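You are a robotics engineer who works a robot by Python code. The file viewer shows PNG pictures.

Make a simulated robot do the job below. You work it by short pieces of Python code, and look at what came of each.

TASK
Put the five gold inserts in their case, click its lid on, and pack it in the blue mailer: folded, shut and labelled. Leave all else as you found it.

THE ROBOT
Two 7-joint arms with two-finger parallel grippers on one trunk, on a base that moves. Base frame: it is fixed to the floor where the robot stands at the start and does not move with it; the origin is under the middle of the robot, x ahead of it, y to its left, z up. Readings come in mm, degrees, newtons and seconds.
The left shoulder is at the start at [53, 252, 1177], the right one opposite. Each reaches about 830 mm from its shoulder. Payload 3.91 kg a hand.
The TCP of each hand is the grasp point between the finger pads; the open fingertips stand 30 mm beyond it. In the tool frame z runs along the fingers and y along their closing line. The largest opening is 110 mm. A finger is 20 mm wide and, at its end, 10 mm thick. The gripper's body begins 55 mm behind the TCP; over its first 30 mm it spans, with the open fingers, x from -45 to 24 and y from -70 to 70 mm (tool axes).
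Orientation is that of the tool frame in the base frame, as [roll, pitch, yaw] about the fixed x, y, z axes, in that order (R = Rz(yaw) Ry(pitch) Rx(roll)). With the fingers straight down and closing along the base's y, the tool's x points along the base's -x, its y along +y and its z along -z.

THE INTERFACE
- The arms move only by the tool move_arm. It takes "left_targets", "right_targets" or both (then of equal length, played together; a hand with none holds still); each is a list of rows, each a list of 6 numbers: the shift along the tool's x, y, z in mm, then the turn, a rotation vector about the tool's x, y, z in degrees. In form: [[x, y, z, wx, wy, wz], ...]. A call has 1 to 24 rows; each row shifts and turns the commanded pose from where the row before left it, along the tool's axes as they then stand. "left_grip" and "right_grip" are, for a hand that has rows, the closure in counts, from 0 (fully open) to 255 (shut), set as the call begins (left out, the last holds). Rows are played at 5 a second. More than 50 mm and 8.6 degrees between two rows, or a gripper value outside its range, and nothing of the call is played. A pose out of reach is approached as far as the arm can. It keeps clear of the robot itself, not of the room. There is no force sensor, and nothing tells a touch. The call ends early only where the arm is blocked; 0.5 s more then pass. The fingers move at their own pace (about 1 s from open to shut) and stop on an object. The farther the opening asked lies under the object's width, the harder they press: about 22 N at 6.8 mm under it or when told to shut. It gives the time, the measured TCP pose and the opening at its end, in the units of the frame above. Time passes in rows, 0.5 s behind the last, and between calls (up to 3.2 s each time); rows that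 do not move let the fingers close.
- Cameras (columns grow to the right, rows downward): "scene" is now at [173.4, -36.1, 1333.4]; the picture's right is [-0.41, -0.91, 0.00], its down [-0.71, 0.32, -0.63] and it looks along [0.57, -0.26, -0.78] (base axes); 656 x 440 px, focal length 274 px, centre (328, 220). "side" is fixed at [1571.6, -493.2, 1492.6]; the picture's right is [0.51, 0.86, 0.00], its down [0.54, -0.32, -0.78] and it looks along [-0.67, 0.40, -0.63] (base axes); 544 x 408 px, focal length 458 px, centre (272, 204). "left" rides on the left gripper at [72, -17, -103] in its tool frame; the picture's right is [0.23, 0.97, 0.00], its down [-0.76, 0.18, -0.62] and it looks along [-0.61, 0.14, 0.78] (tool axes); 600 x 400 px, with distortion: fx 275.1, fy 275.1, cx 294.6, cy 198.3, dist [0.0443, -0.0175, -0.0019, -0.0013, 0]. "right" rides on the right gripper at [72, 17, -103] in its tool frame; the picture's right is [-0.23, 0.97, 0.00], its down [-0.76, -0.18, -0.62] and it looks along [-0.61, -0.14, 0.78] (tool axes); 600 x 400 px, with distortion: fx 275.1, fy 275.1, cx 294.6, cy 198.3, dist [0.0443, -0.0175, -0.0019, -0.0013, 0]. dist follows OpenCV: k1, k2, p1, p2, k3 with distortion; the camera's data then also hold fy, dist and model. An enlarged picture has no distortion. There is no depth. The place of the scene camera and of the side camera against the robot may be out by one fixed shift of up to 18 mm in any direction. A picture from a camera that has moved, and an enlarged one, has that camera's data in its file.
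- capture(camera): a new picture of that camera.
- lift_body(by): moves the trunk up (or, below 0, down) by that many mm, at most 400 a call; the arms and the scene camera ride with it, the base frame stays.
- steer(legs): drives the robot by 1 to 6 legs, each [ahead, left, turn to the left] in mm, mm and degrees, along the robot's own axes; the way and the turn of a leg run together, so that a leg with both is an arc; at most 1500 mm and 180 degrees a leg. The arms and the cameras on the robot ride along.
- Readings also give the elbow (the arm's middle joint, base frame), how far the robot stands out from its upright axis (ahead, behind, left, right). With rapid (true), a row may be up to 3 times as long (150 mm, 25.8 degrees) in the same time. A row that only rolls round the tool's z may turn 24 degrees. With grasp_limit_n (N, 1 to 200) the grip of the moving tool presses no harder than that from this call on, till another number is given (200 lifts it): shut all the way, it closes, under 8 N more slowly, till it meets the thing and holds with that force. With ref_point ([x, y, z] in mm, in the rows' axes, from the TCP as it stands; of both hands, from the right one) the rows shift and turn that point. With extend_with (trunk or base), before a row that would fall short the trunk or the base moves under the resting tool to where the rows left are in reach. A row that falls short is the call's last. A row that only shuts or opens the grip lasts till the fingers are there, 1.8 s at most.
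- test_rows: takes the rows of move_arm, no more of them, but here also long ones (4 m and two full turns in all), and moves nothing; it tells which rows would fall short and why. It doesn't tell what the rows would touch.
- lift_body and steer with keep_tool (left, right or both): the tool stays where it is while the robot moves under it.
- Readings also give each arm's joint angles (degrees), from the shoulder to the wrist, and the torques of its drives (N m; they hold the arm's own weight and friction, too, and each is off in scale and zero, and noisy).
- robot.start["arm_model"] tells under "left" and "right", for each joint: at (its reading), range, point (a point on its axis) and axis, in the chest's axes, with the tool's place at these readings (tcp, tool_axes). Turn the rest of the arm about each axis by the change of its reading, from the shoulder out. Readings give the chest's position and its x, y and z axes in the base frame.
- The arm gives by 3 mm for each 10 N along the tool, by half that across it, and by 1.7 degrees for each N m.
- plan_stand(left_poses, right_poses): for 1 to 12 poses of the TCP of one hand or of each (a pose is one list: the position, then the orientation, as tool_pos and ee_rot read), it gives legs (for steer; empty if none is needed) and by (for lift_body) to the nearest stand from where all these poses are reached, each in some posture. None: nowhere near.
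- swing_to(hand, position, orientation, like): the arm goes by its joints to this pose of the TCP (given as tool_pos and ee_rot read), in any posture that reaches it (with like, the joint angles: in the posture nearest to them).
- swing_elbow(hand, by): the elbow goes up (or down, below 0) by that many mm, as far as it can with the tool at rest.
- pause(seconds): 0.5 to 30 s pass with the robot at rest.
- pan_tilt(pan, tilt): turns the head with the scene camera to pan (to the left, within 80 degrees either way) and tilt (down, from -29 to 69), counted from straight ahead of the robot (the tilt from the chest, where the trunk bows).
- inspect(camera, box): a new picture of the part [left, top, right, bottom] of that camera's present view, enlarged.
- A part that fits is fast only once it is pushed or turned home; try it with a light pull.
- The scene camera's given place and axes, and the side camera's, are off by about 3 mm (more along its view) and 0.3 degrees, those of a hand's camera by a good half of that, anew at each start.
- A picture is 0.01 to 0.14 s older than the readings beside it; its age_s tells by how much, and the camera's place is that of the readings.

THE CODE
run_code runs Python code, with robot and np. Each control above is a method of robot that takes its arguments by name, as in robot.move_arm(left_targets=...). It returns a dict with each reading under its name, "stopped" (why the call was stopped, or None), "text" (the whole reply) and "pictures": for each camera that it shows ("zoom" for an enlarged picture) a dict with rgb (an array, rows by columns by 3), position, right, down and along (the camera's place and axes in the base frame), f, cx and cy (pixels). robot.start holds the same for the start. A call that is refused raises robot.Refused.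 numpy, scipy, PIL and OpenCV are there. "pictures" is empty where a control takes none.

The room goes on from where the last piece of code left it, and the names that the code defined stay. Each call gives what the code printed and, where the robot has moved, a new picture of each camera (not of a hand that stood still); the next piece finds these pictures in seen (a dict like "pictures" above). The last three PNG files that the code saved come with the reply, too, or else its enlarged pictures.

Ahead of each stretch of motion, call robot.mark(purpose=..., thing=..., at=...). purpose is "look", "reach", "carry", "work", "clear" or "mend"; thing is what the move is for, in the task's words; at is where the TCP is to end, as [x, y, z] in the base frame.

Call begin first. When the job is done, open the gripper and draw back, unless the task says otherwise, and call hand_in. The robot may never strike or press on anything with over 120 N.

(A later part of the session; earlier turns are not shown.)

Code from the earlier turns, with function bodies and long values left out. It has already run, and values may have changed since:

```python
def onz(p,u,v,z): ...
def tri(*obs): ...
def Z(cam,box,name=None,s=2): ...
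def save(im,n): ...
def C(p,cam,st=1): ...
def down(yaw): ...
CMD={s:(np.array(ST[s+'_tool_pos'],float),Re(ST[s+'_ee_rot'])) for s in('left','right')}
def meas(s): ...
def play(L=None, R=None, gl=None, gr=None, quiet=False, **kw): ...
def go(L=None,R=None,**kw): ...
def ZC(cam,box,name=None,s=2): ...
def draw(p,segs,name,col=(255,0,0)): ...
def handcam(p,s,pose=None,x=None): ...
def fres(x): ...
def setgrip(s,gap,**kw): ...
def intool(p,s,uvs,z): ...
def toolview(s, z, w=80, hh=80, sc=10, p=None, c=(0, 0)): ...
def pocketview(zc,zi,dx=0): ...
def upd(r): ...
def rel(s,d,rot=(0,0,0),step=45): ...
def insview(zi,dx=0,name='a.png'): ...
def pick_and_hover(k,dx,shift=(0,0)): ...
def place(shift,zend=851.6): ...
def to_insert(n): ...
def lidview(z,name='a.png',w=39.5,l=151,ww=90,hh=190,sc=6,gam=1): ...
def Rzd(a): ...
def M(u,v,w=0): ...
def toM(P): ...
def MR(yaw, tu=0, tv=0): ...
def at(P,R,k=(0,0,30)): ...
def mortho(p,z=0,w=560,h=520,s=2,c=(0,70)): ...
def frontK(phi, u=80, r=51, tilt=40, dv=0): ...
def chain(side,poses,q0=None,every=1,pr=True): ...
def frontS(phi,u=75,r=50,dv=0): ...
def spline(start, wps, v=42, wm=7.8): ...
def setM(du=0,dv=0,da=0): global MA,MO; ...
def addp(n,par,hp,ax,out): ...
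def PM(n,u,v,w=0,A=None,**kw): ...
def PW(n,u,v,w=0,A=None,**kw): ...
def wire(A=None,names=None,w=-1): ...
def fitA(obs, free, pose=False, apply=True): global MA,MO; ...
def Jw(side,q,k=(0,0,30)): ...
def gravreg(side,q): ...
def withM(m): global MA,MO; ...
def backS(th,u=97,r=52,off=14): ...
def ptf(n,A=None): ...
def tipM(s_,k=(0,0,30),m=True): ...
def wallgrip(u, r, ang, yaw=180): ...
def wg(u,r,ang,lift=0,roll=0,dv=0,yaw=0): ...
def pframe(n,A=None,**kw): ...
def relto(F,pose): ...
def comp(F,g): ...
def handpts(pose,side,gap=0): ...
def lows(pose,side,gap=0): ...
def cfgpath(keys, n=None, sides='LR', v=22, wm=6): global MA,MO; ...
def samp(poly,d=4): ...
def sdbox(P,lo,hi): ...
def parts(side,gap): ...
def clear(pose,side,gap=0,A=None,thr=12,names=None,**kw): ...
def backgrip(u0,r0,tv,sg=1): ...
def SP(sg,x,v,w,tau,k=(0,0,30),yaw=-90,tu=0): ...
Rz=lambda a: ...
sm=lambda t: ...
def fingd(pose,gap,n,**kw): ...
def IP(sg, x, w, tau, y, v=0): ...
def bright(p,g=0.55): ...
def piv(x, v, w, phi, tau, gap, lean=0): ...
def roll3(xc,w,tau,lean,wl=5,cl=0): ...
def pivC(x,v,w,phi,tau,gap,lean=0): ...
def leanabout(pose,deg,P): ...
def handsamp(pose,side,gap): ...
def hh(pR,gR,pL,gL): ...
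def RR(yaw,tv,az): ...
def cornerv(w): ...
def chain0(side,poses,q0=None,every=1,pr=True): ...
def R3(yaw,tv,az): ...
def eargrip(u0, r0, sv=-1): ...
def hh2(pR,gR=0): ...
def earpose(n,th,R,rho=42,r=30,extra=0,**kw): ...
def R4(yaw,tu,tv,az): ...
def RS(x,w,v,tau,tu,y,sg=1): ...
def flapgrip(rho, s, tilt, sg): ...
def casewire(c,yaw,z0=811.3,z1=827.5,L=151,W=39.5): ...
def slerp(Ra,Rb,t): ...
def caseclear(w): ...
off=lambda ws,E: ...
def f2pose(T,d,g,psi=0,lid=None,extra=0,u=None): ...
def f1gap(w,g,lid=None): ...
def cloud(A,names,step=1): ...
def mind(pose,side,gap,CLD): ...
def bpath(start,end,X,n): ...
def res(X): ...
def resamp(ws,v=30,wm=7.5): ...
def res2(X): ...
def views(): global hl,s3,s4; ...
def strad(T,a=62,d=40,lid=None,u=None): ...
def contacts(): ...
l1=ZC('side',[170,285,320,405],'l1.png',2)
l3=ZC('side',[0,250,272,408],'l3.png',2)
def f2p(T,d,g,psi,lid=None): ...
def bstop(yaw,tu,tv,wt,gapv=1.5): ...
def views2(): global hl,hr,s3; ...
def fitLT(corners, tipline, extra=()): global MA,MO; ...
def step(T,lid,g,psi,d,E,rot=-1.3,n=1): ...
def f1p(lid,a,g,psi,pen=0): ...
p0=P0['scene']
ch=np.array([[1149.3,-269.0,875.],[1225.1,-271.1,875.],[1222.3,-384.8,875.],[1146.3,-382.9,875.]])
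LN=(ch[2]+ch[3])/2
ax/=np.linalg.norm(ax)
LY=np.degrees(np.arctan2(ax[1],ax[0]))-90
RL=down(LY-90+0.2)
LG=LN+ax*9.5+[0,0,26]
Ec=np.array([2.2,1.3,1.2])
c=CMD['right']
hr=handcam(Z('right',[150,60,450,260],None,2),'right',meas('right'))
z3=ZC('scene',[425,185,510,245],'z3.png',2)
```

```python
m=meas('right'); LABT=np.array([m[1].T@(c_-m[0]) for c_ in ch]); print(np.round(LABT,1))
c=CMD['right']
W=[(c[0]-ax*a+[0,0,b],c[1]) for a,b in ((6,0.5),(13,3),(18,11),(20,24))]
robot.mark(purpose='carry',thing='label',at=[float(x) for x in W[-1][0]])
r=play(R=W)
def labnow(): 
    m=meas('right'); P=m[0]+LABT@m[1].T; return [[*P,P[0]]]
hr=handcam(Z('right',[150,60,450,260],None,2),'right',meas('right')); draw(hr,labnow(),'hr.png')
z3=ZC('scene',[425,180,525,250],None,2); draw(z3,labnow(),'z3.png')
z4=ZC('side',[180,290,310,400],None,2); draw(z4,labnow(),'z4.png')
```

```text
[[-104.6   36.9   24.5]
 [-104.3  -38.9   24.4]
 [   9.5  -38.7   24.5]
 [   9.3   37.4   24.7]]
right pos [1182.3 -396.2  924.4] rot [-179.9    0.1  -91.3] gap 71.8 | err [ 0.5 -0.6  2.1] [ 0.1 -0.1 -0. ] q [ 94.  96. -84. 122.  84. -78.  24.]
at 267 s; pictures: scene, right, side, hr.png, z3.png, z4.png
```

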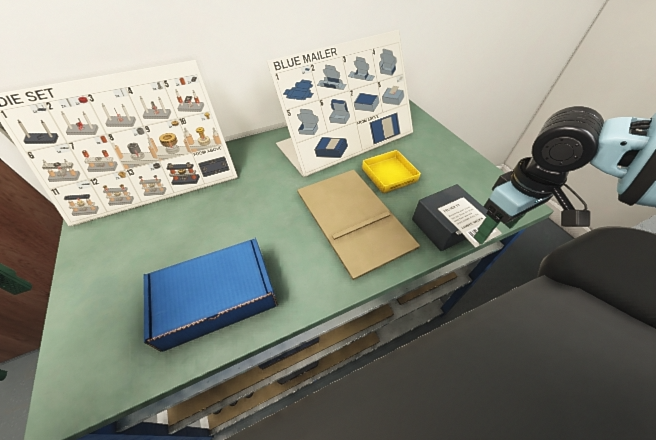

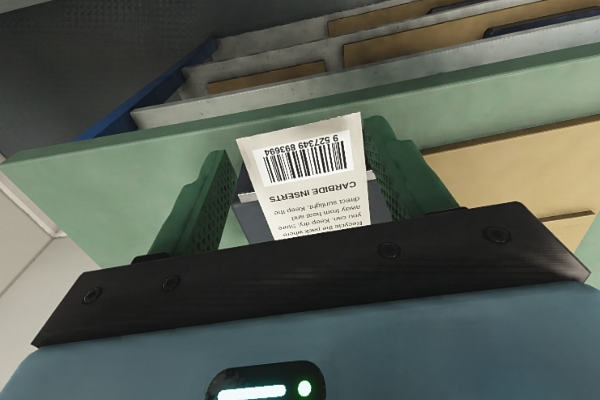

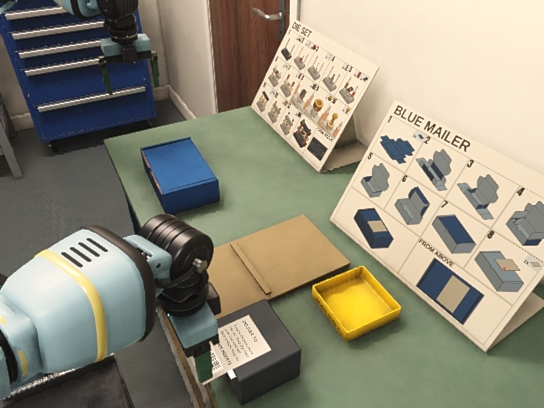

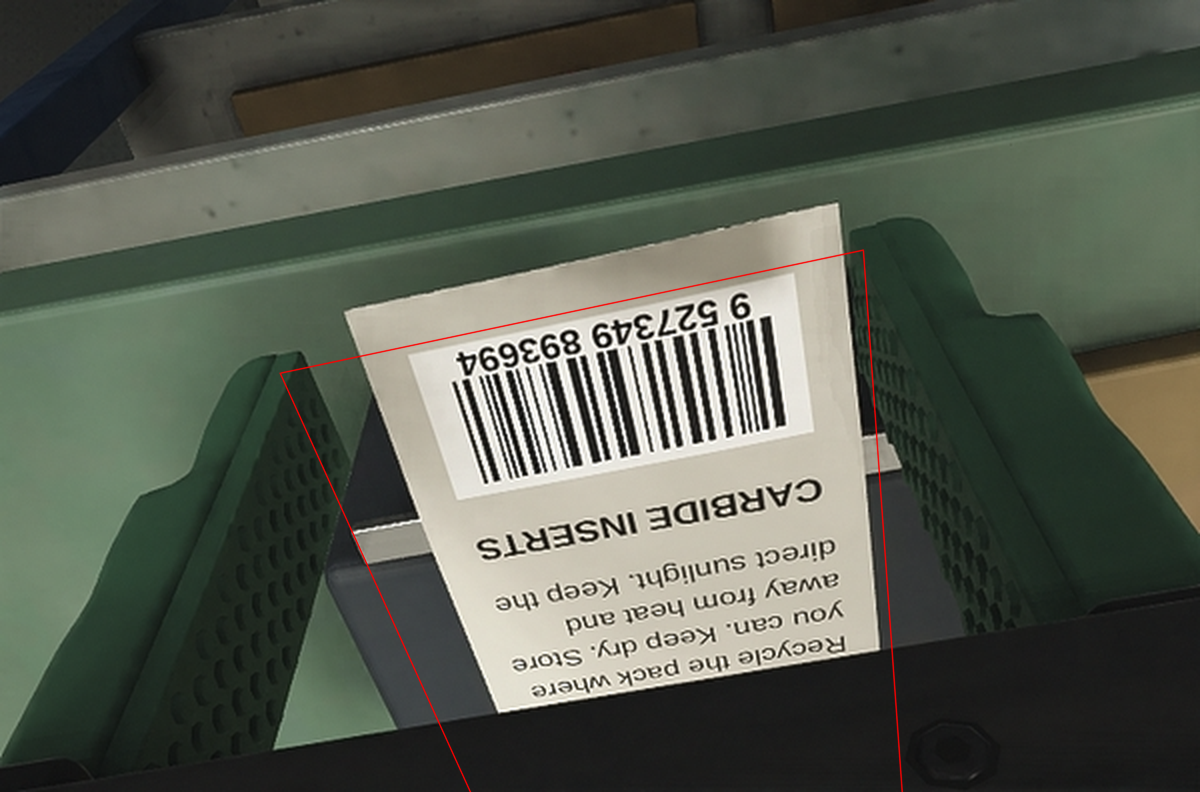

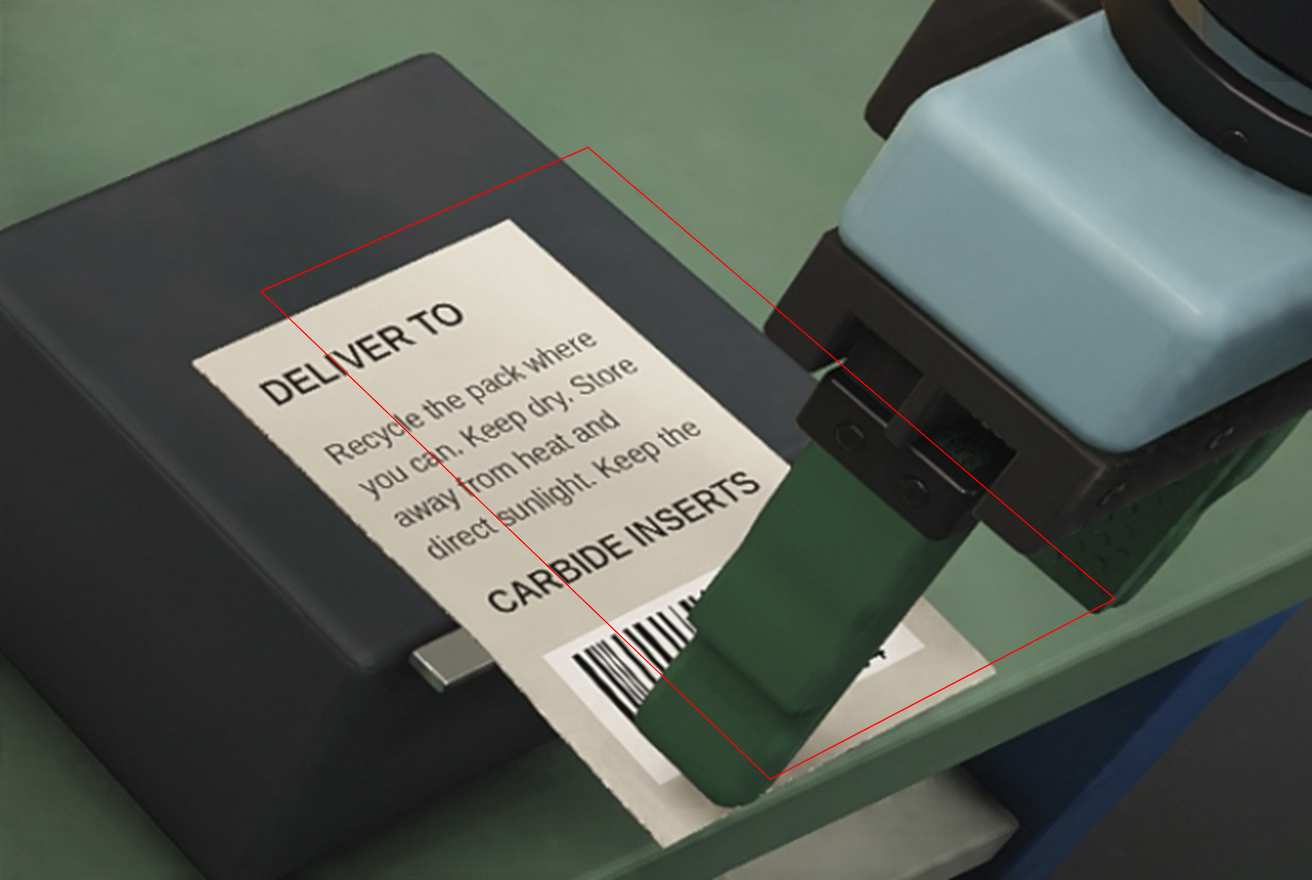

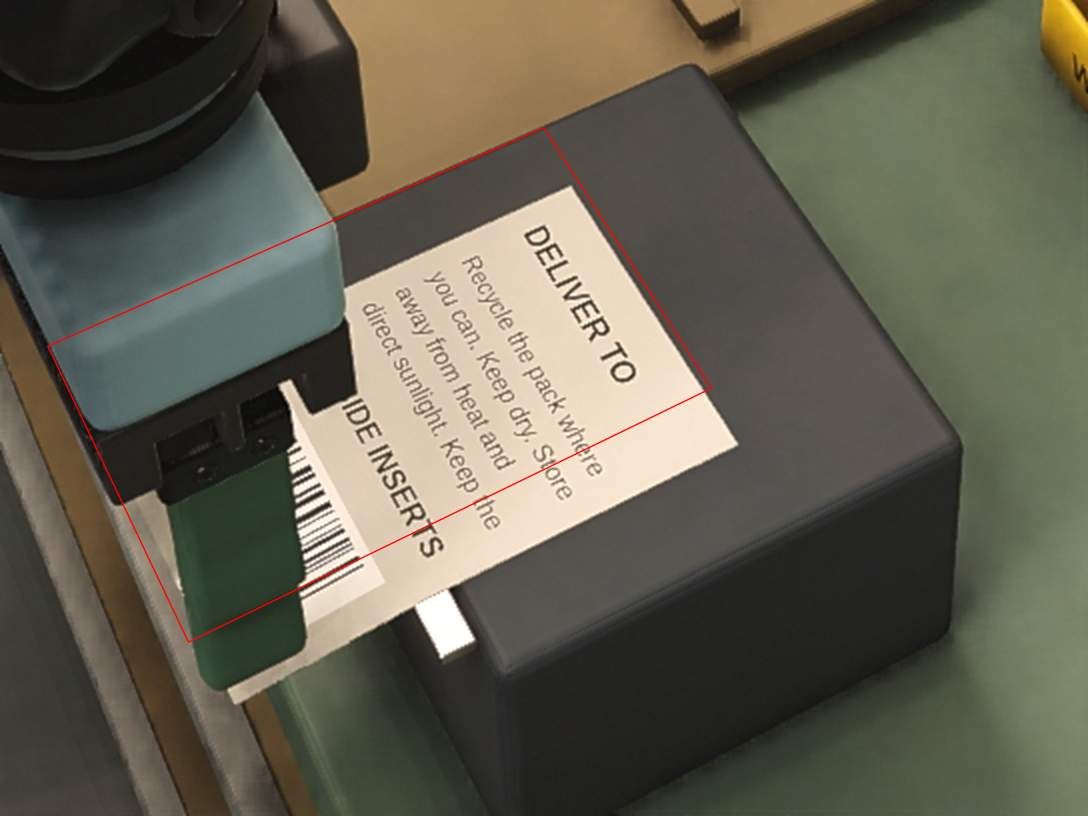

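```python
for o in ([(z3,193,361),(z4,571,186)],[(z3,510,220),(z4,738,443)],[(hr,345,312),(z3,996,671),(z4,237,704)],[(hr,839,203),(z3,663,847)]): print(tri(*o))
# dispenser corners now vs before
print([np.round(onz(z4,*px,874.5),1) for px in ((694,65),(961,441),(505,672))])
y1=ZC('scene',[440,205,510,255],'y1.png',2); y2=ZC('side',[195,345,255,395],'y2.png',2); y3=Z('right',[215,110,305,200],'y3.png',2)
```

```text
(array([1147.9, -284.8,  875.7]), [0.1, 0.1])
(array([1223.6, -286.6,  875.9]), [0.2, 0.2])
(array([1220.5, -399.8,  871.3]), [1.2, 0.9, 0.7])
(array([1143.5, -399.1,  873.2]), [0.5, 0.5])
[array([1131.4, -243.3,  874.5]), array([1246.1, -245.6,  874.5]), array([1243.5, -351.7,  874.5])]
at 267 s; pictures: y1.png, y2.png, y3.png
```

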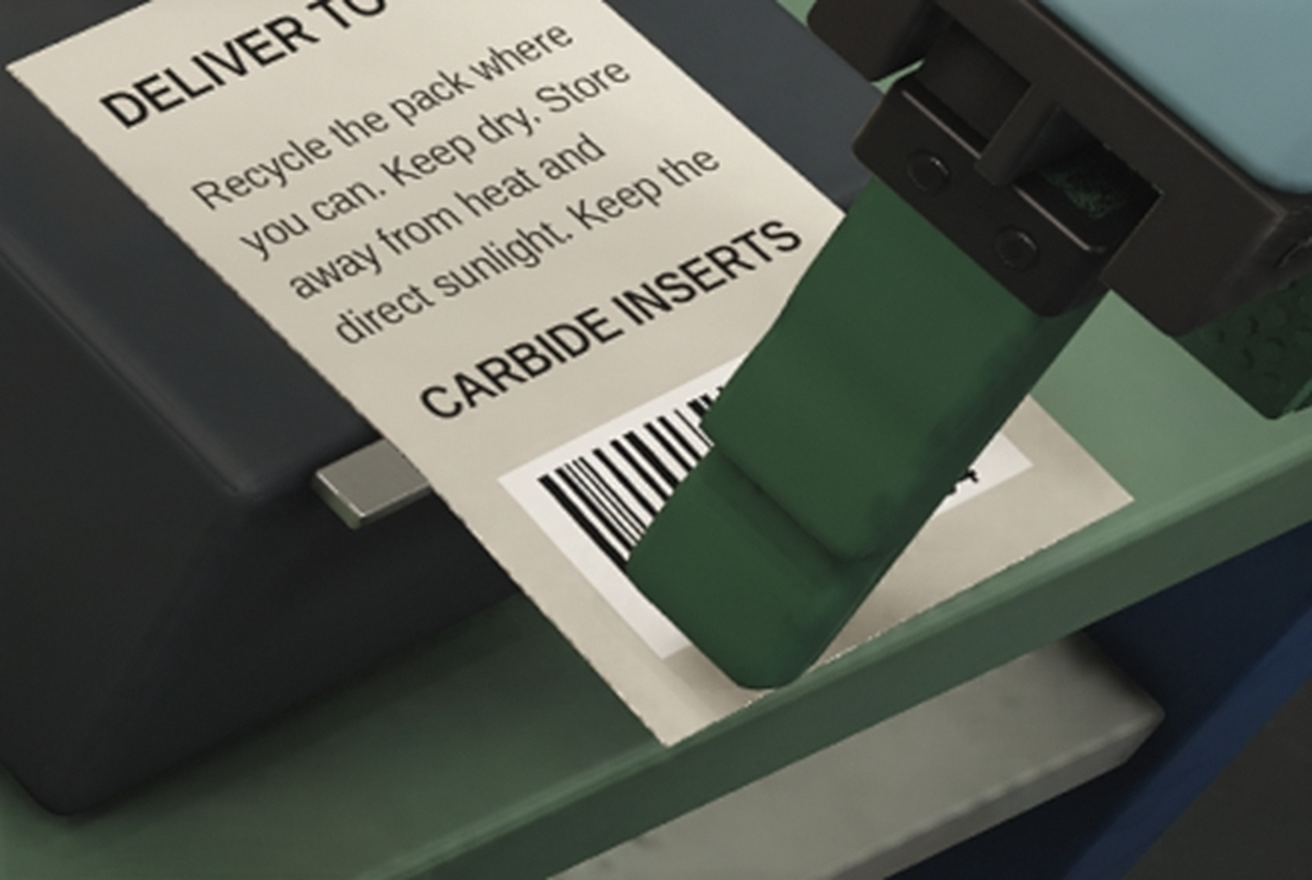

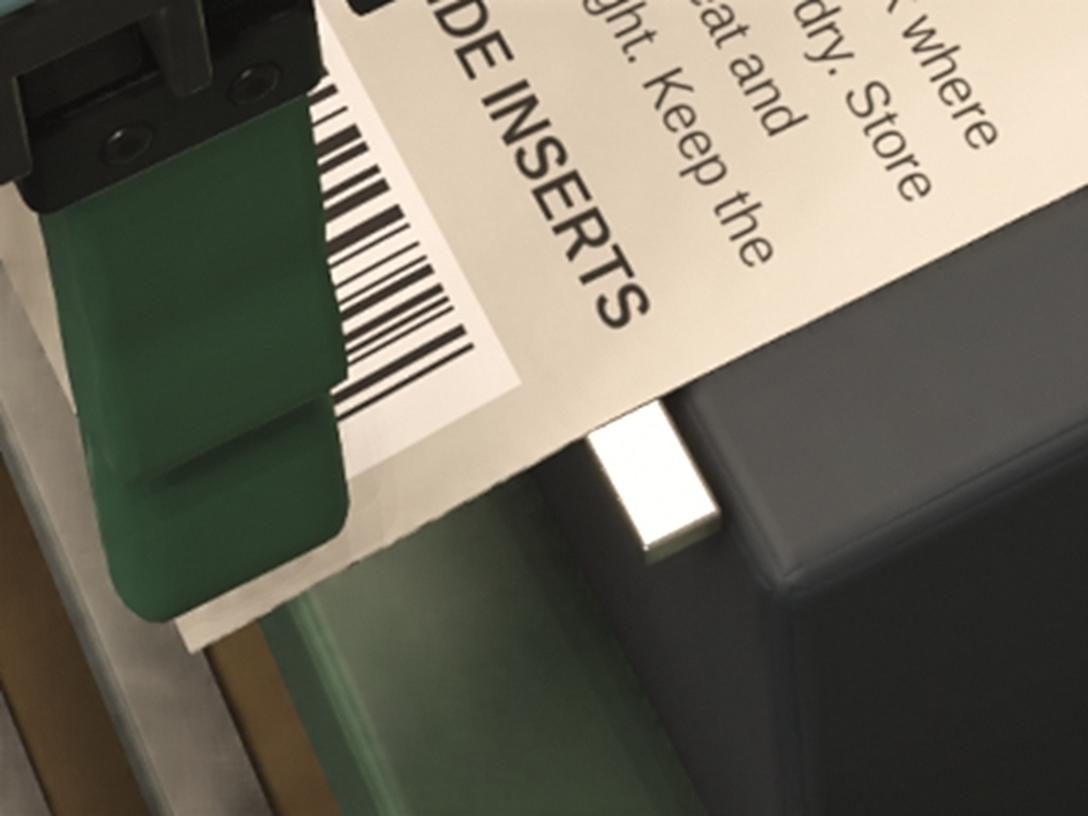

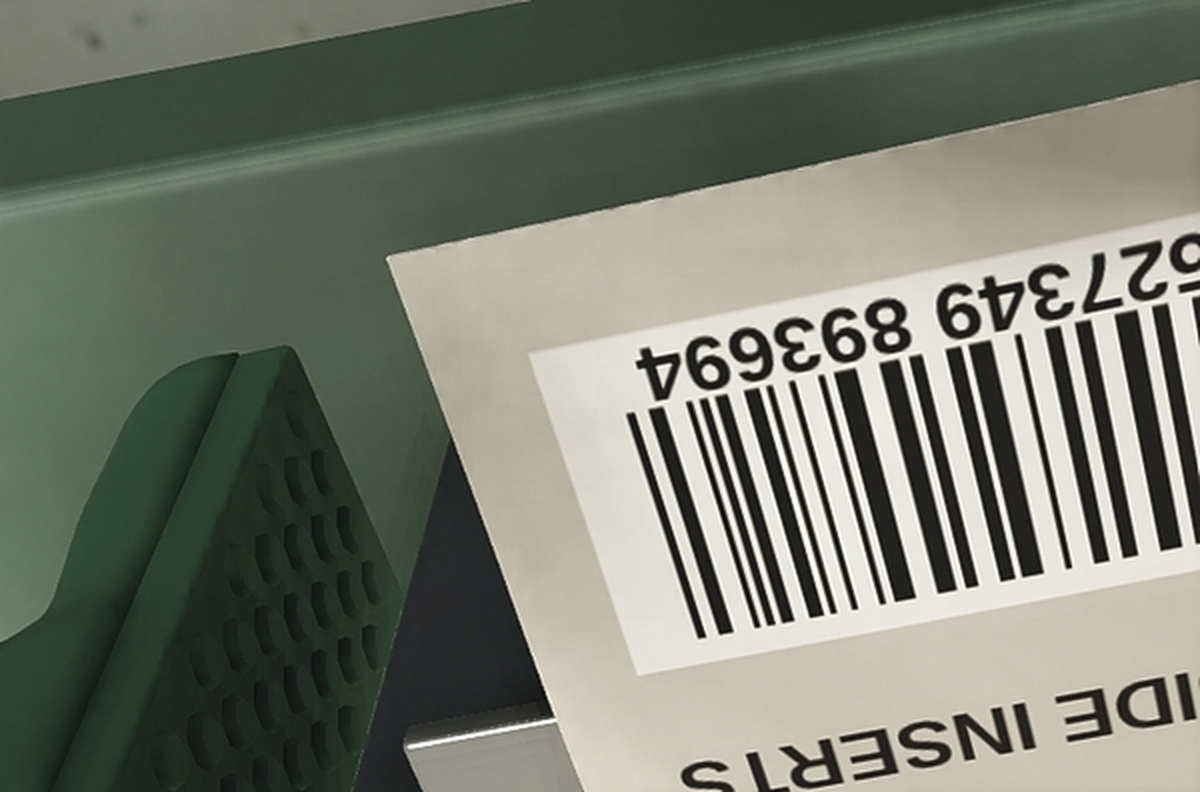

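```python
y3c=handcam(y3,'right',meas('right'))
y4=handcam(Z('right',[315,90,405,180],'y4.png',2),'right',meas('right'))
print('NR',tri((y1,1134,499),(y3c,387,259)),tri((y1,1134,499),(y2,191,653)))
print('NL',tri((y1,667,747),(hr,839,203)))
print('wNR',tri((y1,1033,464),(y3c,529,353)),'wNL',tri((y1,663,659),(hr,795,273)),'wFL',tri((y1,498,480),(hr,814,431)),'wFR',tri((y2,521,384),(y3c,638,675)))
# straightness of edges in the scene zoom
def edgefit(p,a,b,n=40,half=8):
    g=p['rgb'].astype(float).mean(2); a=np.array(a,float); b=np.array(b,float); t=(b-a)/np.linalg.norm(b-a); nn=np.array([-t[1],t[0]]); out=[]
    from scipy.ndimage import map_coordinates, gaussian_filter
    g=gaussian_filter(g,1.2); s=np.linspace(-half,half,8*half+1)
    for f in np.linspace(.03,.97,n):
        c=a+(b-a)*f; prof=np.mean([map_coordinates(g,[c[1]+s*nn[1]+k*t[1],c[0]+s*nn[0]+k*t[0]],order=1) for k in range(-5,6)],0); d=np.abs(np.gradient(prof)); d=np.maximum(d-0.5*d.max(),0); out.append((d*s).sum()/d.sum())
    return np.array(out)
print('left edge',np.round(edgefit(y1,(6,66),(667,747),30,16),1))
print('near edge',np.round(edgefit(hr,(345,312),(839,203),20,6),1))
print('near edge scene',np.round(edgefit(y1,(667,747),(1134,499),20,8),1))
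```

```text
NR (array([1218.5, -401.2,  874.4]), [0.5, 0.5]) (array([1221.3, -399.9,  872. ]), [0.1, 0.1])
NL (array([1143.5, -399.2,  873.3]), [0.4, 0.4])
wNR (array([1211.4, -392.1,  875.1]), [0.6, 0.6]) wNL (array([1151.1, -390.7,  874.7]), [0.4, 0.4]) wFL (array([1151.9, -363.5,  876.7]), [0.5, 0.5]) wFR (array([1213.2, -363. ,  873.2]), [0.1, 0.1])
left edge [ -0.3  -1.5  -1.7  -3.   -3.1  -3.7  -5.1  -5.6  -6.1  -7.4  -8.3  -9.4  -9.5 -10.9 -12.  -12.3 -13.5 -15.1 -14.8 -12.2 -10.9  -8.6  -7.4  -6.2
  -4.7  -4.3  -3.4  -2.2  -0.7   0.1]
near edge [-2.  -1.5 -1.5 -1.1 -1.1 -0.8 -1.  -0.8 -0.9 -0.9 -0.8 -0.8 -0.9 -0.6 -0.8 -0.7 -1.5 -1.5 -1.4 -1.4]
near edge scene [ 0.2 -0.1  0.4  1.1 -3.5  0.3 -5.4  0.8  0.8 -0.1 -0.7 -0.4 -0.4 -0.   0.3  0.6  1.1  0.7  0.9  1.1]
at 267 s; pictures: y4.png
```

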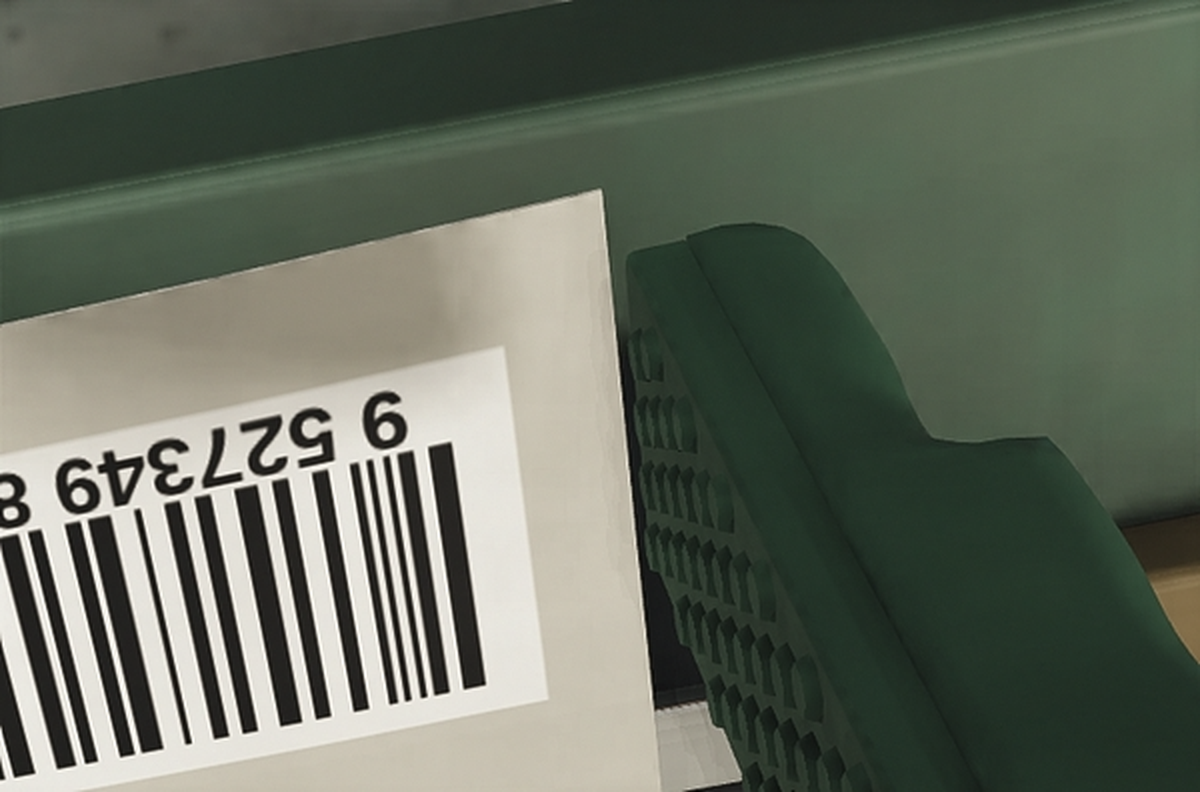

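```python
ch=np.array([[1147.9,-284.8,875.],[1223.7,-286.6,875.],[1220.2,-400.4,872.5],[1144.2,-398.6,872.5]])
LN=(ch[2]+ch[3])/2; ax=(ch[0]+ch[1]-ch[2]-ch[3]); ax[2]=0; ax/=np.linalg.norm(ax); LY=np.degrees(np.arctan2(ax[1],ax[0]))-90; print(LY)
RL=down(LY-90+0.1); LG=LN+ax*20; LG[2]=873.7+30-9; print(LG)
Ec=np.array([1.4,0.2,1.8]); c=CMD['right']
robot.mark(purpose='mend',thing='label',at=[float(x) for x in LG])
r=play(R=[(LG-Ec+[0,-5,30],RL),(LG-Ec+[0,-1,28],RL),(LG-Ec+[0,0,14],RL),(LG-Ec+[0,0,4],RL),(LG-Ec,RL)],gr=88,grasp_limit_n=200)
print('off',meas('right')[0]-LG)
hr=handcam(Z('right',[150,60,450,260],None,2),'right',meas('right')); draw(hr,[[*ch,ch[0]]],'hr.png')
z3=ZC('scene',[425,185,510,250],'z3.png',2)
```

```text
-1.8119160091498685
[1182.8 -379.5  894.7]
right pos [1183.6 -378.9  894.5] rot [-179.9    0.1  -91.7] gap 87.8 | err [2.2 0.8 1.6] [ 0.1 -0.1  0. ] q [ 90.  92. -85. 118.  82. -74.  25.]
off [ 0.8  0.6 -0.2]
at 269 s; pictures: scene, right, side, hr.png, z3.png
```

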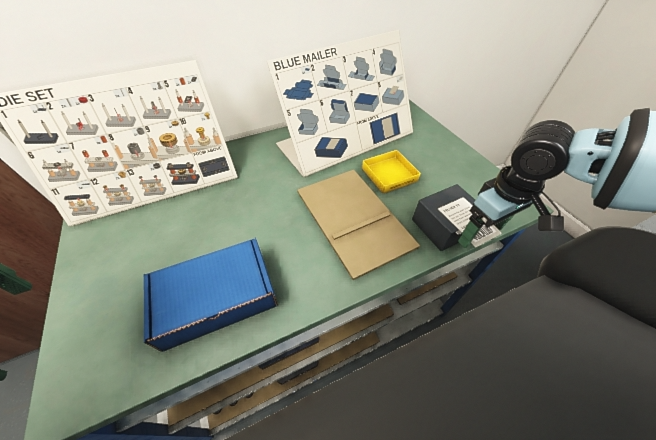

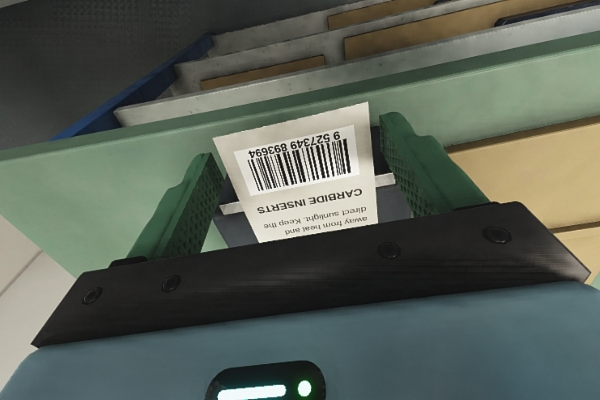

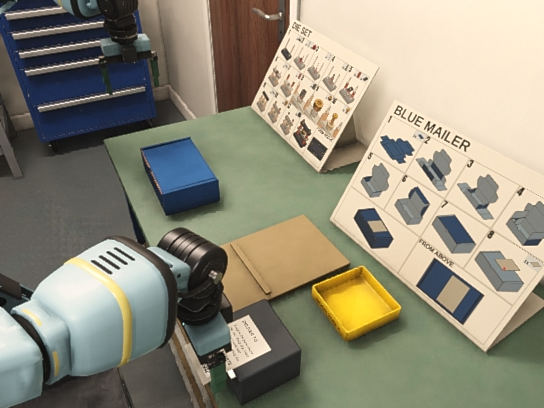

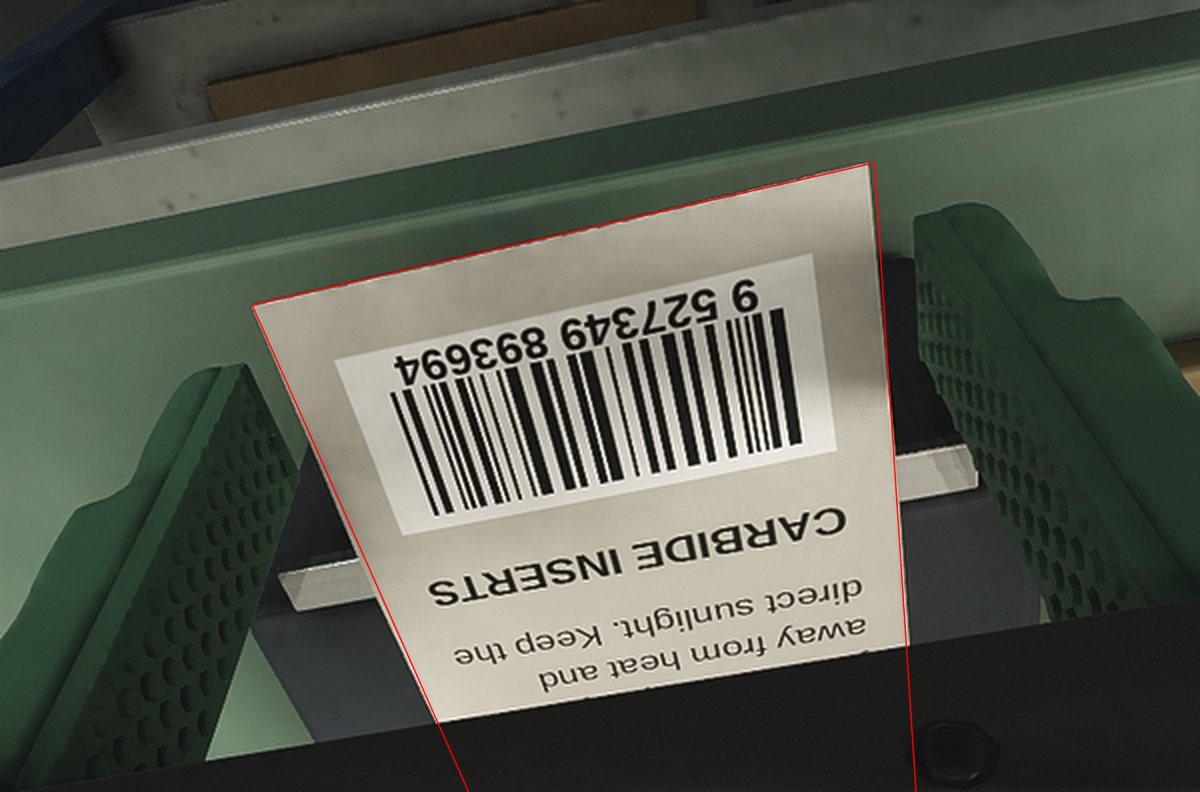

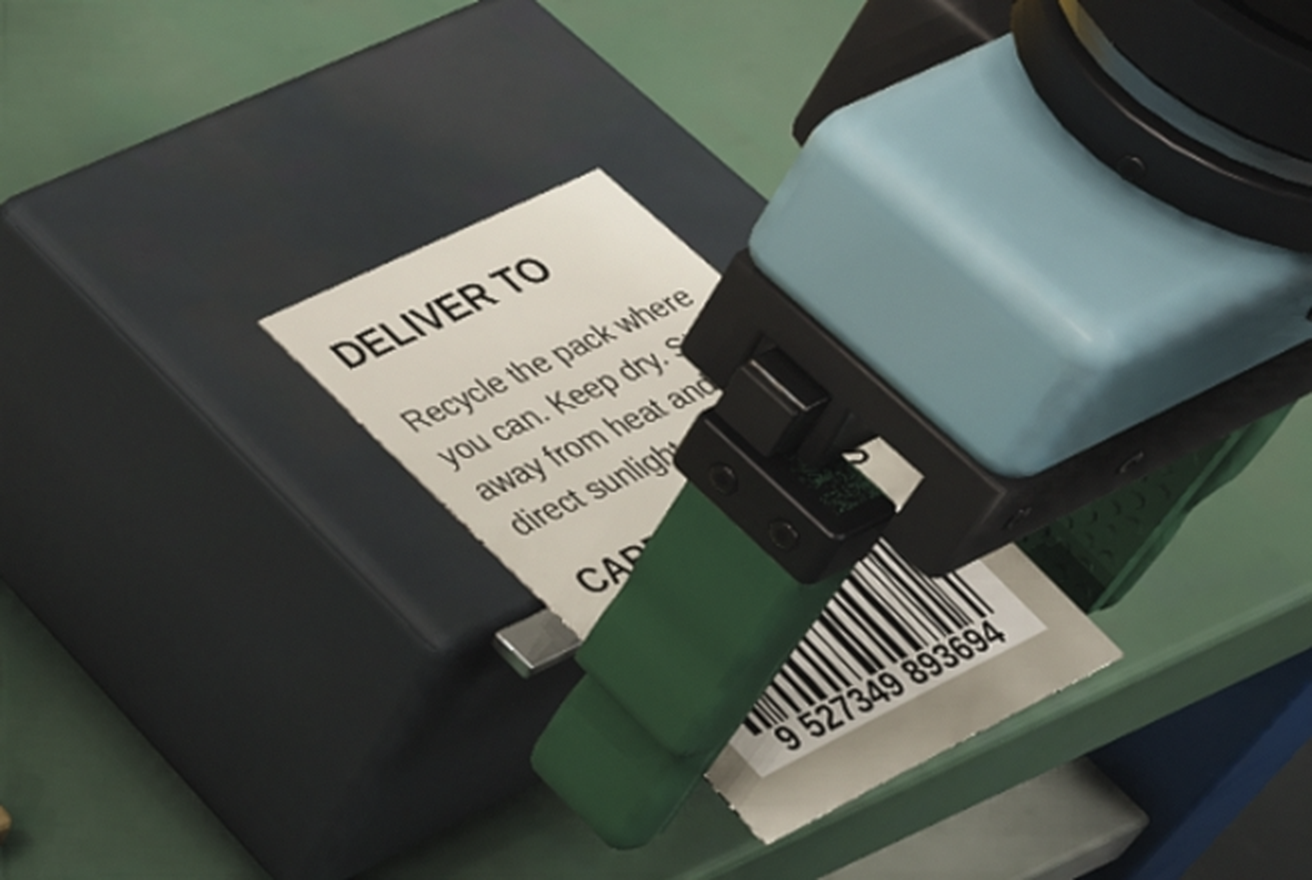

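```python
r=setgrip('right',72.0)
h0=handcam(Z('right',[150,60,450,260],None,2),'right',meas('right')); save(h0['rgb'],'h0.png')
c=CMD['right']
robot.mark(purpose='carry',thing='label',at=[float(x) for x in c[0]+[0,0,6]])
r=play(R=[(c[0]+[0,0,3],c[1]),(c[0]+[0,0,6.5],c[1])])
hr=handcam(Z('right',[150,60,450,260],None,2),'right',meas('right')); save(hr['rgb'],'hr.png')
z3=ZC('scene',[425,185,510,250],'z3.png',2)
```

```text
right pos [1183.5 -378.7  894.5] rot [-179.9    0.1  -91.7] gap 72.3 | err [2.1 1.  1.6] [ 0.1 -0.1  0. ] q [ 90.  91. -85. 118.  82. -74.  25.]
right pos [1183.8 -379.2  901.2] rot [-179.9    0.1  -91.7] gap 72.3 | err [2.4 0.5 1.8] [ 0.1 -0.1  0. ] q [ 91.  92. -85. 118.  83. -75.  24.]
at 270 s; pictures: scene, right, side, h0.png, hr.png, z3.png
```

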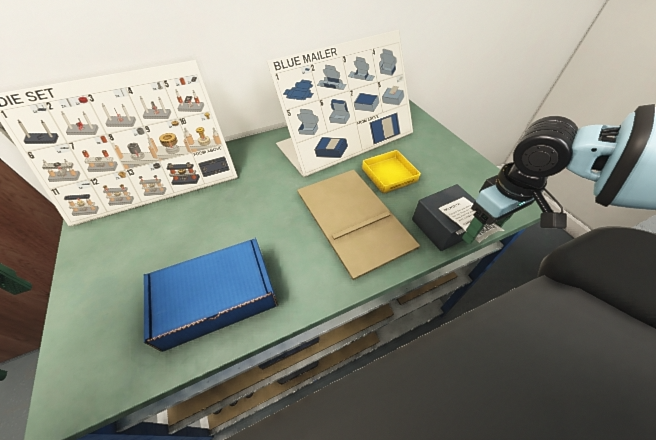

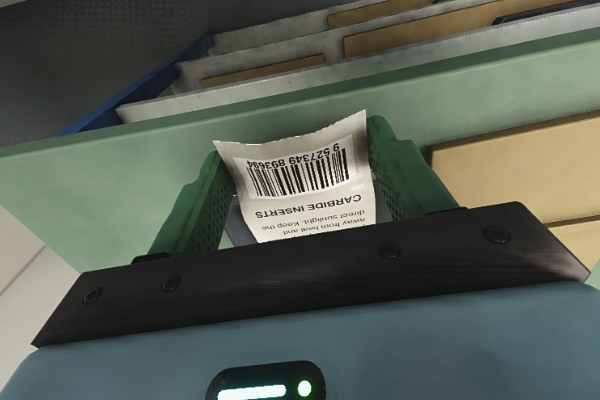

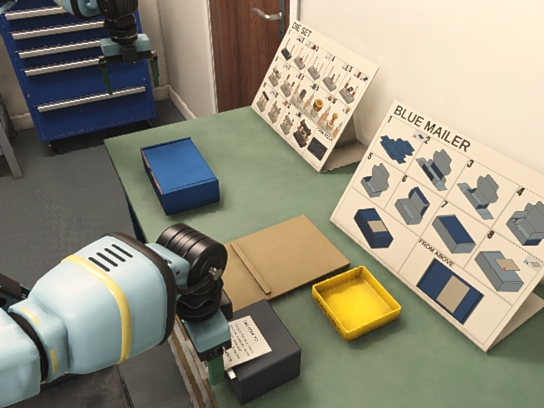

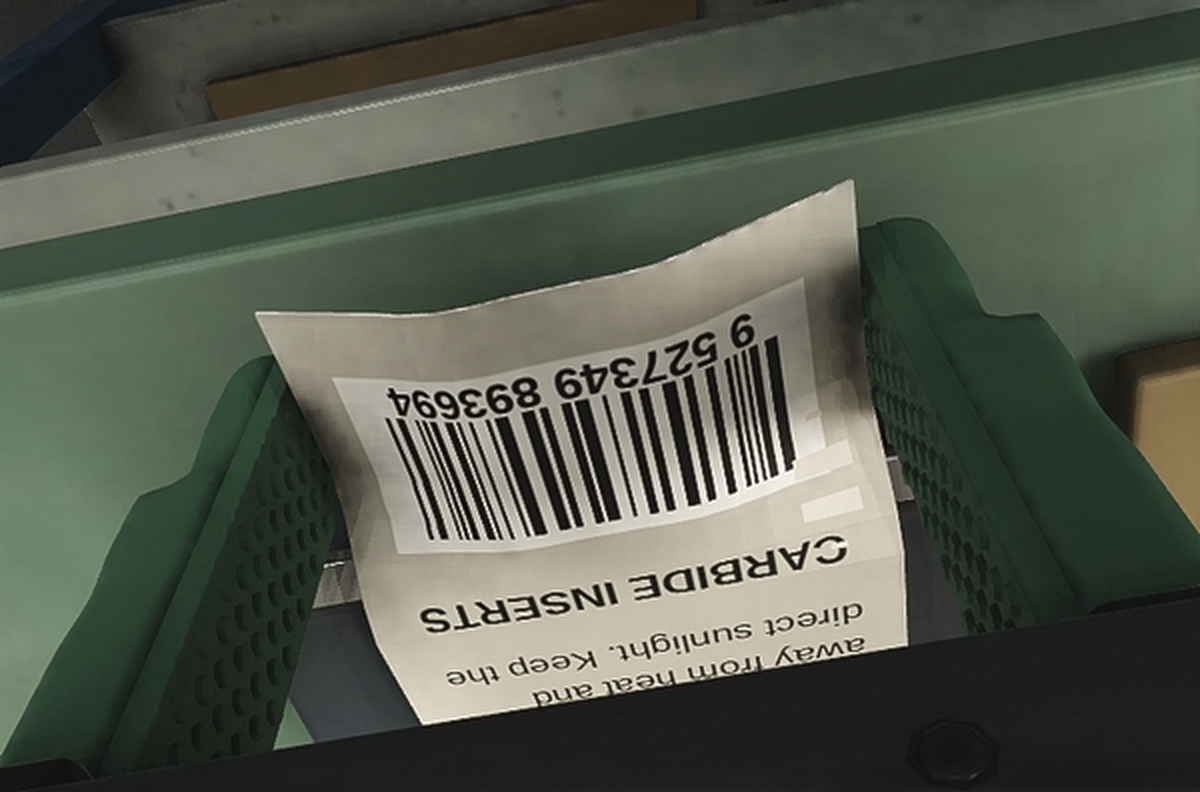

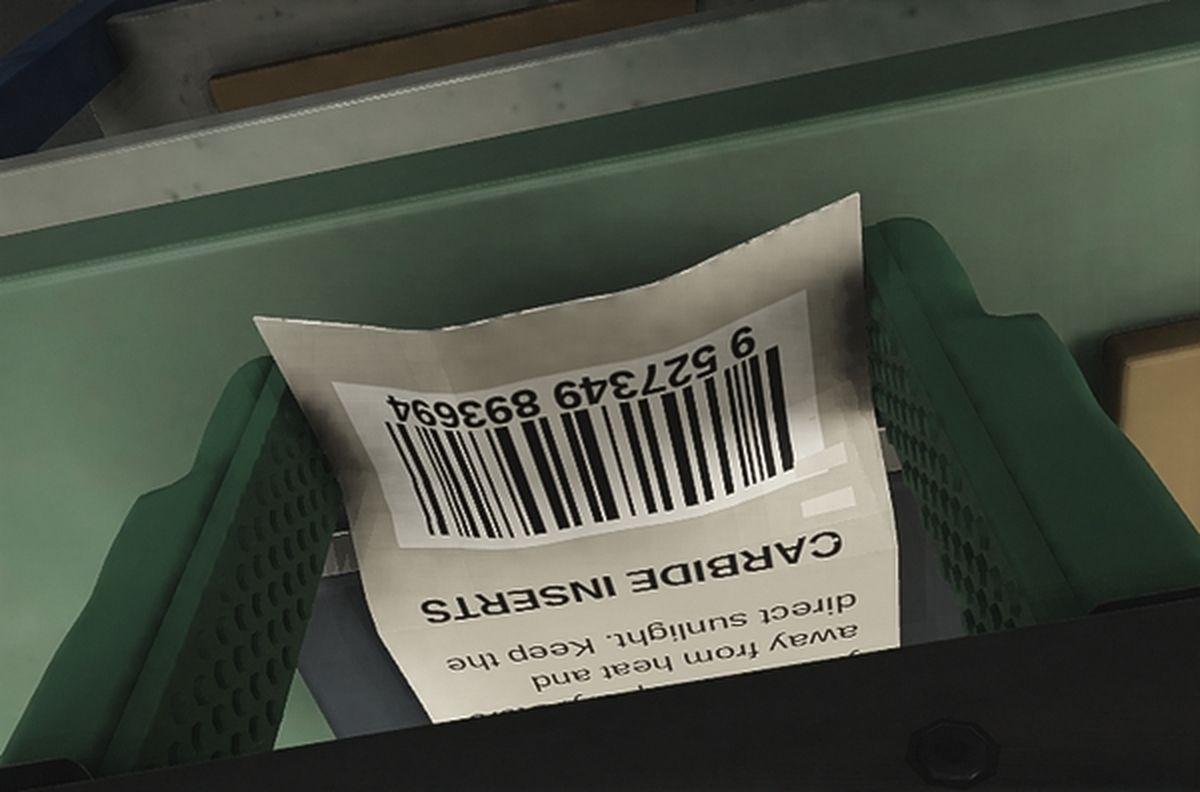

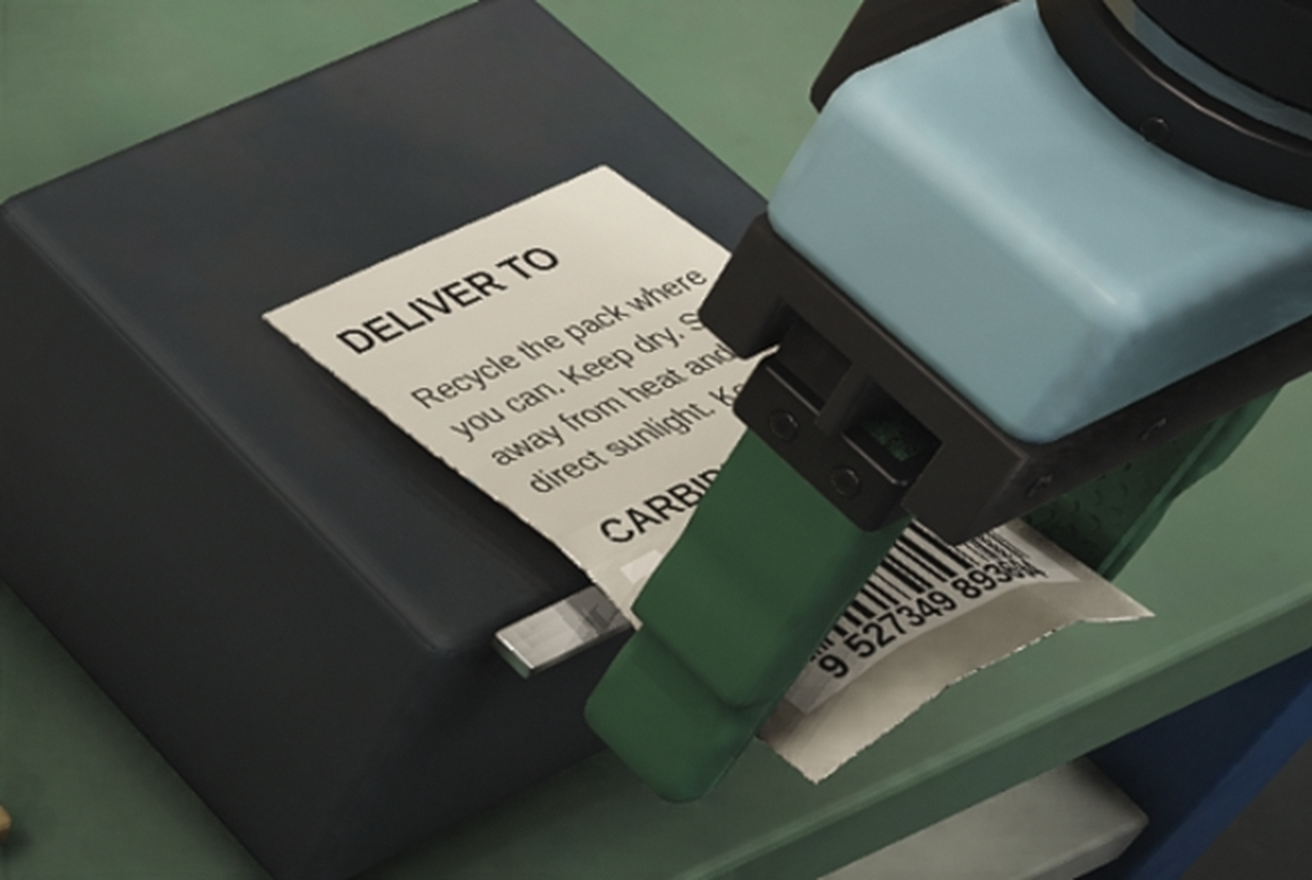

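```python
c=CMD['right']
robot.mark(purpose='mend',thing='label',at=[float(x) for x in c[0]+[0,0,-6]])
r=play(R=[(c[0]+[0,0.5,-3.5],c[1]),(c[0]+[0,1,-6.5],c[1])])
r=setgrip('right',90)
hr=handcam(Z('right',[150,60,450,260],None,2),'right',meas('right')); draw(hr,[[*ch,ch[0]]],'hr.png')
z3=ZC('scene',[425,185,510,250],'z3.png',2)
print(tri((p0,345,91),(l3,421,500)),tri((p0,340.4,83),(l3,452,597)))
print(tri((C(dict(p0),'scene'),345,91),(l3,421,500)))
z5=ZC('side',[40,290,250,408],'z5.png',2)
```

```text
right pos [1183.6 -377.5  894. ] rot [-179.9    0.1  -91.7] gap 72.3 | err [2.2 1.2 1.1] [ 0.1 -0.1  0. ] q [ 90.  91. -85. 117.  82. -74.  24.]
right pos [1183.6 -377.5  894. ] rot [-179.9    0.1  -91.7] gap 89.8 | err [2.2 1.2 1.1] [ 0.1 -0.1  0. ] q [ 90.  91. -85. 117.  82. -74.  24.]
(array([1037.5, -496.4,  856.4]), [0.4, 0.4]) (array([1091.2, -500.9,  860.5]), [3.4, 3.4])
(array([1046.4, -494.7,  865.8]), [1.5, 1.5])
at 271 s; pictures: scene, right, side, hr.png, z3.png, z5.png
```

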